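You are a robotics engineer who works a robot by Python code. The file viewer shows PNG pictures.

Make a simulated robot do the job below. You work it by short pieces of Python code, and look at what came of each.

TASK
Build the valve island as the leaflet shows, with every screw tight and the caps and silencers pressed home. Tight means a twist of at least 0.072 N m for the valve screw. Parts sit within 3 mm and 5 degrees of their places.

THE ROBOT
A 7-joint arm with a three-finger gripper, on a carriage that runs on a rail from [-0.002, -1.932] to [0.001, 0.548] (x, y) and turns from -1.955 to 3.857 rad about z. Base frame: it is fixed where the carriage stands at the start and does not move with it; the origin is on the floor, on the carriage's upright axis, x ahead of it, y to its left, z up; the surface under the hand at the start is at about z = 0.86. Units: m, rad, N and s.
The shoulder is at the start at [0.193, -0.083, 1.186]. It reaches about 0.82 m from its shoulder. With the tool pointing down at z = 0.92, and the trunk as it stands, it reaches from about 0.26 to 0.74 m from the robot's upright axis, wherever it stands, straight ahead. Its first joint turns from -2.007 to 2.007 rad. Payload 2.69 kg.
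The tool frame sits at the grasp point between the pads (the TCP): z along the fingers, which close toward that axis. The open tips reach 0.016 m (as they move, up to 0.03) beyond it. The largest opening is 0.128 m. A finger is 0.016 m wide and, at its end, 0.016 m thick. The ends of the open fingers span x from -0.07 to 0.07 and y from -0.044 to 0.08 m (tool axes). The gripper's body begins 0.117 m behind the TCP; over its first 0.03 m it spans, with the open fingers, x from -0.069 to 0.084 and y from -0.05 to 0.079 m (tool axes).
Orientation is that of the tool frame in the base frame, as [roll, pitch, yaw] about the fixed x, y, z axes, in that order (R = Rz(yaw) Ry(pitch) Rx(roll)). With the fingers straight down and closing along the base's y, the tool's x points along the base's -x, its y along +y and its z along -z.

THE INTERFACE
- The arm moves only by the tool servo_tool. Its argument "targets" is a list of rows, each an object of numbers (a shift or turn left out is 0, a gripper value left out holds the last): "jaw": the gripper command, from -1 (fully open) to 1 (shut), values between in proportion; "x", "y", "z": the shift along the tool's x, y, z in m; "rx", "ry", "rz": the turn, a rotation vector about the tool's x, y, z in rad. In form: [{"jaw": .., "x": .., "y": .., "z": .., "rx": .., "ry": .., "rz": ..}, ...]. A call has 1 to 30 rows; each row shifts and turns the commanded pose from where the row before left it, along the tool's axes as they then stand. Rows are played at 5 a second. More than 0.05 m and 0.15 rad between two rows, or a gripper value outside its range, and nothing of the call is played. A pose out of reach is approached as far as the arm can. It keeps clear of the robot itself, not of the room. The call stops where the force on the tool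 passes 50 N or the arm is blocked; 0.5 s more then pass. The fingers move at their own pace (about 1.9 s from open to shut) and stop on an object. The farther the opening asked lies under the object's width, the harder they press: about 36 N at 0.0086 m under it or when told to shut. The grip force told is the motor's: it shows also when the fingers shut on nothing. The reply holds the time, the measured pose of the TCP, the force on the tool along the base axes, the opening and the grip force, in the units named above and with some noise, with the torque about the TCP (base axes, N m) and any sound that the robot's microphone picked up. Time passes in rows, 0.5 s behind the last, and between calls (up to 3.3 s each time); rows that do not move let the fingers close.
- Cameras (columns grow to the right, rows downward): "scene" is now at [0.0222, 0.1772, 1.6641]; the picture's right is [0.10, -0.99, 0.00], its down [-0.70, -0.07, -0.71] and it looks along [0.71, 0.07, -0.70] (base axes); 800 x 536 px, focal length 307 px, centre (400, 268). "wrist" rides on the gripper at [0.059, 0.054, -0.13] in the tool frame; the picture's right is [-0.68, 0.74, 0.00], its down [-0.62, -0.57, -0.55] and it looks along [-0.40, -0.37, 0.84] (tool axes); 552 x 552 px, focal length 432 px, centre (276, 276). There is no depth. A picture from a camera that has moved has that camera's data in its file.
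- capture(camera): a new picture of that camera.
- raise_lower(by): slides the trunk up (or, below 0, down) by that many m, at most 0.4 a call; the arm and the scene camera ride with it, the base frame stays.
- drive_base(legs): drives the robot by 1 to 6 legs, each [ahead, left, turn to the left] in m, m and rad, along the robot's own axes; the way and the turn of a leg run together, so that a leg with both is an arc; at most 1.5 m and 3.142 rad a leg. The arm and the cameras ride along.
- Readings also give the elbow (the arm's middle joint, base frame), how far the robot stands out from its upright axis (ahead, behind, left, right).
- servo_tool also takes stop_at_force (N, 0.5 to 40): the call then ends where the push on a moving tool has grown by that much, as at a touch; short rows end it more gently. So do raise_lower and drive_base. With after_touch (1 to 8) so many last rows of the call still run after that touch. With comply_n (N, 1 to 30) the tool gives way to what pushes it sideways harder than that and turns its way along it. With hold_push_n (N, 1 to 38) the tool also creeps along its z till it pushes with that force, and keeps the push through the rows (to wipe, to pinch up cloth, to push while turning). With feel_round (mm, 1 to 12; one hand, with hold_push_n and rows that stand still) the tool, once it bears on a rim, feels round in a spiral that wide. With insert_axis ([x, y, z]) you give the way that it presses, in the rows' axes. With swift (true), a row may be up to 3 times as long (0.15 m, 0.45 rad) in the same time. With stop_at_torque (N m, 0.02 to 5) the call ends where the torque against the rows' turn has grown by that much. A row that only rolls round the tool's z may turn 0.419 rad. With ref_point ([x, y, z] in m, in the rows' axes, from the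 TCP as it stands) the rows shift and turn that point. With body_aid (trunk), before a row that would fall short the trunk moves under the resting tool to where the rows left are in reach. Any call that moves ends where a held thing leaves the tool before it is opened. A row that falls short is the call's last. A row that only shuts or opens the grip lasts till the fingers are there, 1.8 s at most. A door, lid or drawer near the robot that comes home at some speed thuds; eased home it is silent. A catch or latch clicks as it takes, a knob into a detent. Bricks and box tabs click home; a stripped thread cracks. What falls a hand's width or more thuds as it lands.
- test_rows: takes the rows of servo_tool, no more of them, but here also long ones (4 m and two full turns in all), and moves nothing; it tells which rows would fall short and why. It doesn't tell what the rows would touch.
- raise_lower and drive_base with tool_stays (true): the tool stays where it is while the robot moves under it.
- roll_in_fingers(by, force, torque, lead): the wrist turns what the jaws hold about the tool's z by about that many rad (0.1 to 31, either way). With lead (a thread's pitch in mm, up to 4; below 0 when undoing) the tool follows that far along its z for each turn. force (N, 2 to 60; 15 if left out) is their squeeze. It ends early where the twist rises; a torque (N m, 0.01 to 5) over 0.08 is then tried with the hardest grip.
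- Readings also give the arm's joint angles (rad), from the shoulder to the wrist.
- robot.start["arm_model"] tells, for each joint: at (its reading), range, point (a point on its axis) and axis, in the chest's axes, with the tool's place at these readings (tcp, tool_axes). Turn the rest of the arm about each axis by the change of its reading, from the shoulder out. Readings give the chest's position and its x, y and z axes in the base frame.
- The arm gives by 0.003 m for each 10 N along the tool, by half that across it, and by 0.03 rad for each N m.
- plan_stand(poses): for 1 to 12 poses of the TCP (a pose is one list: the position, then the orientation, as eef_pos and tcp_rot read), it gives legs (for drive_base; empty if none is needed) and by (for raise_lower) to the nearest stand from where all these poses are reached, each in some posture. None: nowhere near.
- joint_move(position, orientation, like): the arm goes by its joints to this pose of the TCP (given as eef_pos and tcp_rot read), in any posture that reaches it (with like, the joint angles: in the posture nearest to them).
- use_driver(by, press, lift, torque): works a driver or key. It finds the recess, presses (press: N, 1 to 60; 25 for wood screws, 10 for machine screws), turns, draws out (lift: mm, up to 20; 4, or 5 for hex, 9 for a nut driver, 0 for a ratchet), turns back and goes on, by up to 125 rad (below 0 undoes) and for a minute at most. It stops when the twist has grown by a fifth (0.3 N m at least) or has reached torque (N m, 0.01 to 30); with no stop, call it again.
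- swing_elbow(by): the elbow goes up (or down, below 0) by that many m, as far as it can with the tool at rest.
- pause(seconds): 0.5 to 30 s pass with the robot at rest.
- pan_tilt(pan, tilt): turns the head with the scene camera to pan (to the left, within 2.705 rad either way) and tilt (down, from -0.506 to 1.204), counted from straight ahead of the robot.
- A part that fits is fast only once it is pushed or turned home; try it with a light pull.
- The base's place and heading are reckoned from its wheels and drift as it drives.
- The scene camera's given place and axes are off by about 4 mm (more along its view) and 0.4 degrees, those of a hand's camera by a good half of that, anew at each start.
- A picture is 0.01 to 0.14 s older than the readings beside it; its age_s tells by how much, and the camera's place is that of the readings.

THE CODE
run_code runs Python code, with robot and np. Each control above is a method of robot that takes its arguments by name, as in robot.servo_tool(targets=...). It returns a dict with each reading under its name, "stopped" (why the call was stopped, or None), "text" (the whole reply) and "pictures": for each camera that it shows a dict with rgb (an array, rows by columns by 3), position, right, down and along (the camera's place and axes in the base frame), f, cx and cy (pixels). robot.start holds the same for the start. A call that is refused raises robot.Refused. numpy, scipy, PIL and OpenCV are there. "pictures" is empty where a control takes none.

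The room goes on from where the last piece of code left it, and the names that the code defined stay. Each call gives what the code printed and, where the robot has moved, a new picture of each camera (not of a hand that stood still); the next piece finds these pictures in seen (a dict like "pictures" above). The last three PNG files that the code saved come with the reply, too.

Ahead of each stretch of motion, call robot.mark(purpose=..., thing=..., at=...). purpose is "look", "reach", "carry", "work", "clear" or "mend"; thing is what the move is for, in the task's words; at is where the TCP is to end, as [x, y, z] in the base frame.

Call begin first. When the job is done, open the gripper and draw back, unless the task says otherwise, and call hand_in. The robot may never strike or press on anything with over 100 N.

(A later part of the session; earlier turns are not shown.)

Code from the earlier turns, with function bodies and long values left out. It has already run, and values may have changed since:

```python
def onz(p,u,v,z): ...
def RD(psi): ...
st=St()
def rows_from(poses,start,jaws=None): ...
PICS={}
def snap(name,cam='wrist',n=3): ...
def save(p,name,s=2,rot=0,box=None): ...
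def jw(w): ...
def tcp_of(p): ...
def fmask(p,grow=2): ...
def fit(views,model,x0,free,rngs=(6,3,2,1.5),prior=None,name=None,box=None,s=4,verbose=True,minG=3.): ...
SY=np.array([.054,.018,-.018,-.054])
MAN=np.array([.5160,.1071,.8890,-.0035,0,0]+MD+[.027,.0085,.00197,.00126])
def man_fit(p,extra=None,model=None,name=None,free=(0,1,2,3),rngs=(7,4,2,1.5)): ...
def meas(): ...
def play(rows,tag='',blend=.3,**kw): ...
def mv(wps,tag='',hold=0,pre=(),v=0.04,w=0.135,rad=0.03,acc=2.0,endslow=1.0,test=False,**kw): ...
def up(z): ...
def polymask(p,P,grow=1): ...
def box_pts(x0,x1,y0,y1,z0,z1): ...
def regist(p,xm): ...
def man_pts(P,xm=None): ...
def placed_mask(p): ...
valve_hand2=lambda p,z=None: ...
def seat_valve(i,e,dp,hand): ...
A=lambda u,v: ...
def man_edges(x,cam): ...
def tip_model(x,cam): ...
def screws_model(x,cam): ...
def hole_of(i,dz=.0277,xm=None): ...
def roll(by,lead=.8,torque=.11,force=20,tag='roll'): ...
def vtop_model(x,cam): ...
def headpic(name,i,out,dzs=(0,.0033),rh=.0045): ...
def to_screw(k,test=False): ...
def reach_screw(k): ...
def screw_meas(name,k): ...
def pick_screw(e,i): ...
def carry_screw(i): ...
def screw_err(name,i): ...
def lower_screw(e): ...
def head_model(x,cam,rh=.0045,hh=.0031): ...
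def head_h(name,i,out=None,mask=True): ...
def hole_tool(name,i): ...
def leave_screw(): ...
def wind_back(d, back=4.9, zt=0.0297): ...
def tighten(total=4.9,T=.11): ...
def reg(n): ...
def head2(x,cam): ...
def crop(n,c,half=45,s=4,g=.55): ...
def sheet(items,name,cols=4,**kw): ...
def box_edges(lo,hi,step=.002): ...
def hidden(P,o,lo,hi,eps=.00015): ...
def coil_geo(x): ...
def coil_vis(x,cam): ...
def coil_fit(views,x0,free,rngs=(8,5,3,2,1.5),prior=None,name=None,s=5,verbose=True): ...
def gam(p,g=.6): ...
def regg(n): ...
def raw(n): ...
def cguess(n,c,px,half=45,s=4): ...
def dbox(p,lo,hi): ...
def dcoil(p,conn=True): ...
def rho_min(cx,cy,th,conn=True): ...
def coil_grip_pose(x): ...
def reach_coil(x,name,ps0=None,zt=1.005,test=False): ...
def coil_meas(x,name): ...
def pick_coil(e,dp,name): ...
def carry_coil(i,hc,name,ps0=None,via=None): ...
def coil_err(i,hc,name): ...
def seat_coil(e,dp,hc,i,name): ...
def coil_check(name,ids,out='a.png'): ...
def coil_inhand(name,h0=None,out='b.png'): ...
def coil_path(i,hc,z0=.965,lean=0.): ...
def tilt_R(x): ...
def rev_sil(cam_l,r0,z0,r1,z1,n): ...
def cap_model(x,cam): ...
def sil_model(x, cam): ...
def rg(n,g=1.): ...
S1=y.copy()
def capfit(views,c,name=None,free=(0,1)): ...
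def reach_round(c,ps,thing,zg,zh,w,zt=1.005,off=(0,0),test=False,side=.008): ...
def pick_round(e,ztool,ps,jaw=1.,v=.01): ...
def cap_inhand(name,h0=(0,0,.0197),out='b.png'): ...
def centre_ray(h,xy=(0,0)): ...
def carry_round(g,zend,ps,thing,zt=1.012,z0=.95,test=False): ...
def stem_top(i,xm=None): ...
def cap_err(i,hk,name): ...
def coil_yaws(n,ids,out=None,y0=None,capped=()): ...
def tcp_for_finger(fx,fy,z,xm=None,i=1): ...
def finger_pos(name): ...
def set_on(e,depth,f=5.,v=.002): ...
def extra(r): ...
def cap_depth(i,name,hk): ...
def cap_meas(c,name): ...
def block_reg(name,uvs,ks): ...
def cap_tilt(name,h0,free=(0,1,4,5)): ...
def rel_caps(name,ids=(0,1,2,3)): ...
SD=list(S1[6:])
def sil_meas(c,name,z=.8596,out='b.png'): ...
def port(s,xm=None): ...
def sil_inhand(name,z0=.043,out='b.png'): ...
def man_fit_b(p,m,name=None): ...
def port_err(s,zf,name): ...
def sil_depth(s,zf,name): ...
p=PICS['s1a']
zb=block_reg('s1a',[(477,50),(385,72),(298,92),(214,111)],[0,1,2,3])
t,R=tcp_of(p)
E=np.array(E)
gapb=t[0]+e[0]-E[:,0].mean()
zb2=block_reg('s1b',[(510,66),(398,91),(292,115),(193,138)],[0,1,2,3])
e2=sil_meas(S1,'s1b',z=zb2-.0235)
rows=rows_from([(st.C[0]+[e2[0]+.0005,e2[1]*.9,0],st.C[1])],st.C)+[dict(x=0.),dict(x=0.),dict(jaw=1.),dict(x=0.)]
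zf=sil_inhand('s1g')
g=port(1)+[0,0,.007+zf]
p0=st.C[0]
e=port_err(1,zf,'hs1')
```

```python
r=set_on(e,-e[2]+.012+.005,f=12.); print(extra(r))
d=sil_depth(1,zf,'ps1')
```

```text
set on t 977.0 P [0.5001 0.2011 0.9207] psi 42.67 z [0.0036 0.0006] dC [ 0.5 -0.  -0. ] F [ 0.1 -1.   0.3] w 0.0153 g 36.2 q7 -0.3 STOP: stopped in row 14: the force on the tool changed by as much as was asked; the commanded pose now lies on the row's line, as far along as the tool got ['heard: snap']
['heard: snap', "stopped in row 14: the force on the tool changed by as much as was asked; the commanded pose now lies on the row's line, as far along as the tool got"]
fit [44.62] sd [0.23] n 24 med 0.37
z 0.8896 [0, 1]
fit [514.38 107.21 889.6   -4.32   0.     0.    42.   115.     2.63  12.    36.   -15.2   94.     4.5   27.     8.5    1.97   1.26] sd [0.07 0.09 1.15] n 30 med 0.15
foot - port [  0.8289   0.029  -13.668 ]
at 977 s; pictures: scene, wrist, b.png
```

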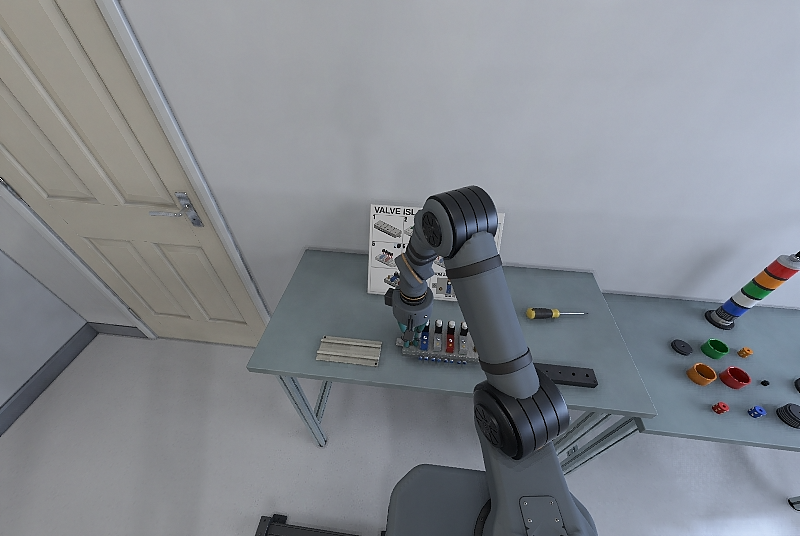

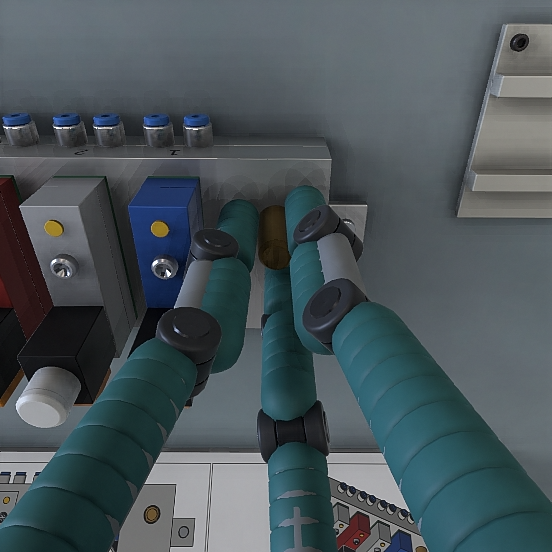

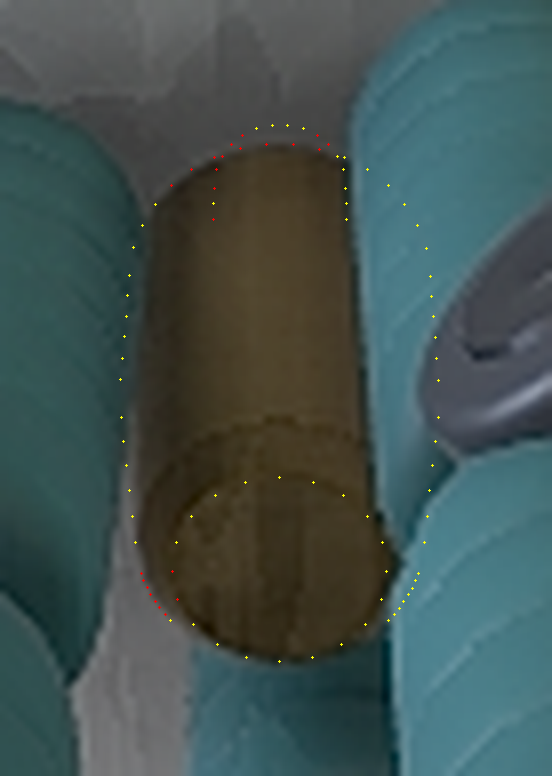

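```python
end=np.array([.545,.107,1.075]); p0=st.C[0]
robot.mark(purpose='clear',thing='silencer',at=list(end))
r=mv([(up(1.005),RD(42.6),jw(.0215)),(np.array([.52,.165,1.06]),RD(42.6),jw(.07)),(end,RD(42.6),-1.)],pre=[dict(jaw=jw(.0215))],hold=4,v=.025,rad=.02,tag='clear')
p=snap('fin',n=8); save(p,'a.png',3,box=(76,40,476,280)); q=snap('fins','scene',6); save(q,'b.png',6,box=(380,270,520,390))
Y=coil_yaws('fin',[3,2,1,0],capped=(0,1,2,3)); rel_caps('fin')
xm=man_fit(p,placed_mask(p)|polymask(p,port(1)+box_pts(-.008,.008,-.008,.008,0,.03),3)|polymask(p,port(-1)+box_pts(-.008,.008,-.008,.008,0,.03),3)); P=regist(p,xm)
def sil_top(x,cam):
    E=sil_model(x,cam); return E[18:]
for s in(1,-1):
    x=fit([(p,P,fmask(p))],sil_top,[*(port(s)-[0,0,.012]),0,0,0,*SD],(0,1),rngs=(4,3,2,1.5),verbose=False); print('silencer',s,(x[:3]-port(s))*1000)
for i in range(4):
    c0=man_pts([[0,SY[i],.0277]])[0]; cm=polymask(P,man_pts(box_pts(.007,.038,SY[i]-.01,SY[i]+.01,.028,.075)),3)
    xv=fit([(p,P,fmask(p)|cm)],vtop_model,[*c0,MAN[3],0,0],(0,1,3),rngs=(3,2,1.5),verbose=False); h=hole_of(i)
    x=fit([(p,P,None)],head_model,[*h,.0045,.0031],(0,1),rngs=(3,2,1.5),verbose=False)
    print('valve',i,np.round((xv[:3]-c0)*1000,2),'yaw %.2f'%np.degrees(xv[3]-MAN[3]),'screw head',np.round((x[:3]-h)*1000,2))
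```

```text
clear t 980.5 P [0.546  0.1067 1.0767] psi 42.68 z [0.0023 0.0044] dC [ 0.7 -0.2  1.2] F [0.27 0.22 0.04] w 0.1282 g 0.1 q7 -0.742  
fit [516.31 105.77 890.23  -2.99   0.     0.    42.   115.     2.63  12.    36.   -15.2   94.     4.5   27.     8.5    1.97   1.26] sd [0.05 0.05 0.12 0.54] n 134 med 0.18
fin coil 3 off [0.89 0.31 0.  ] yaw -1.86
fin coil 2 off [0.82 0.62 0.  ] yaw -0.77
fin coil 1 off [ 0.03 -0.26  0.  ] yaw -0.12
fin coil 0 off [0.64 0.05 0.  ] yaw -1.57
fit [516.31 105.77 890.23  -2.99   0.     0.    42.   115.     2.63  12.    36.   -15.2   94.     4.5   27.     8.5    1.97   1.26] sd [0.05 0.05 0.12 0.54] n 134 med 0.18
manifold z by buttons 0.8906657067173214
cap 0 [ 0.2  -0.12  0.  ]
cap 1 [0.23 0.21 0.  ]
cap 2 [0.28 0.22 0.  ]
cap 3 [0.4 0.1 0. ]
fit [516.32 105.77 890.2   -2.93   0.     0.    42.   115.     2.63  12.    36.   -15.2   94.     4.5   27.     8.5    1.97   1.26] sd [0.05 0.05 0.14 0.55] n 106 med 0.16
silencer 1 [  0.2866   0.0054 -12.    ]
silencer -1 [  0.307    0.2682 -12.    ]
valve 0 [0.15 0.24 0.  ] yaw -0.16 screw head [-0.3   0.09  0.  ]
valve 1 [0.23 0.01 0.  ] yaw 0.01 screw head [0.27 0.47 0.  ]
valve 2 [0.22 0.5  0.  ] yaw 0.14 screw head [-0.31 -0.09  0.  ]
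valve 3 [ 0.56 -0.05  0.  ] yaw -0.33 screw head [0.09 0.13 0.  ]
at 981 s; pictures: scene, wrist, a.png, b.png
```

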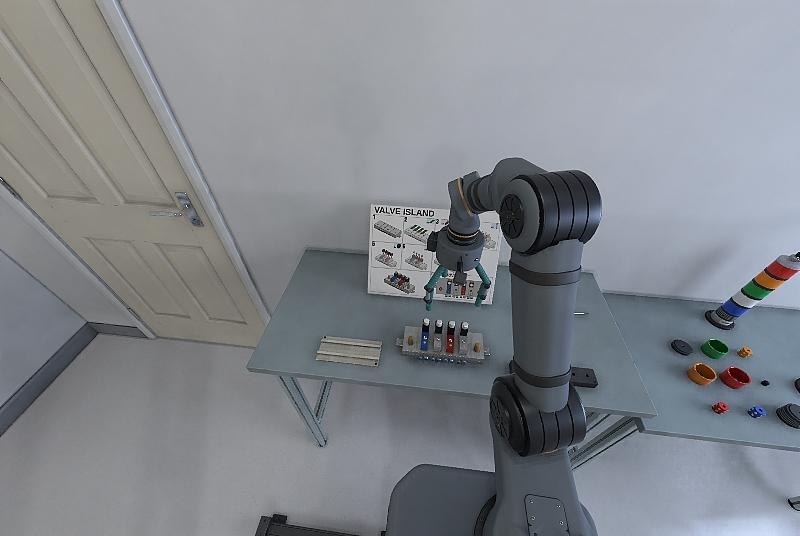

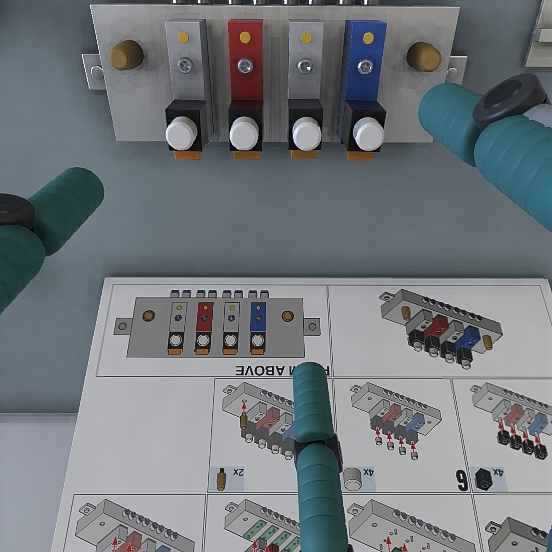

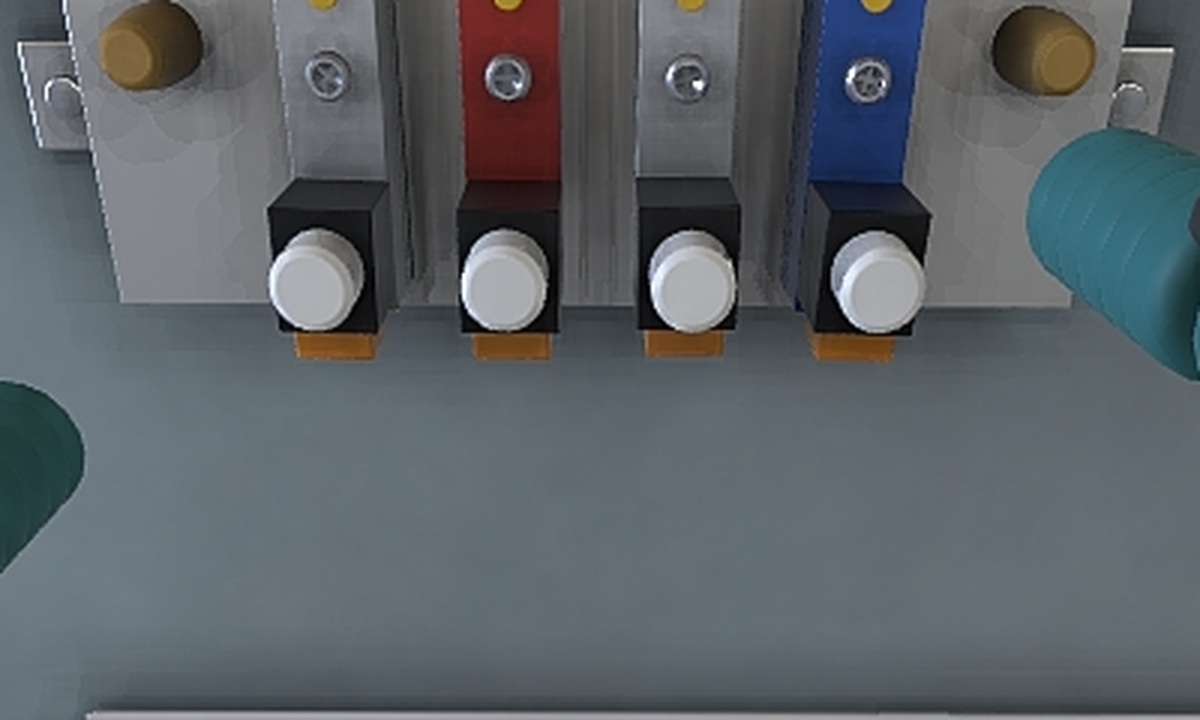

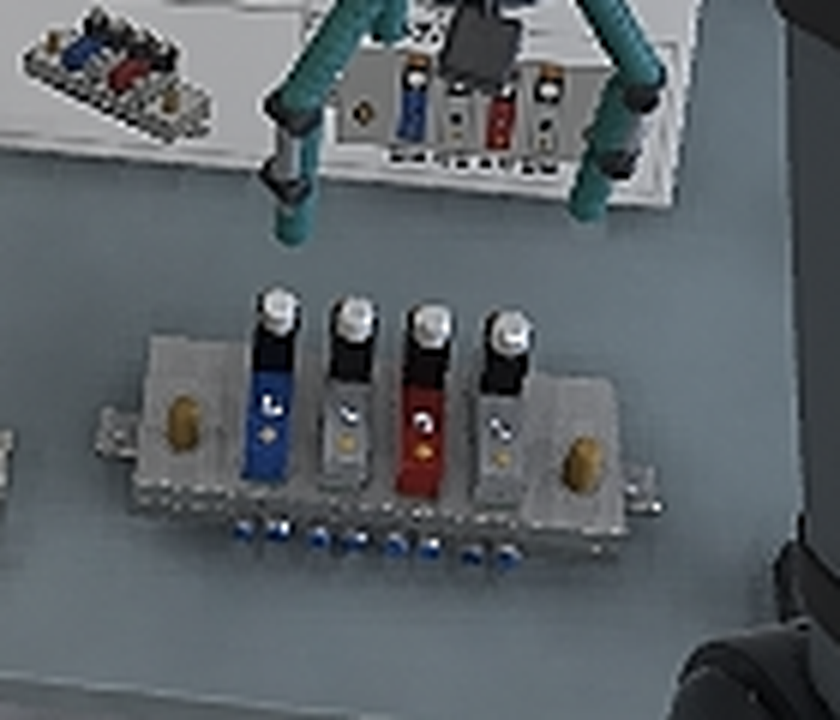

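Request:
hand_in()

```text
Handed in.
```

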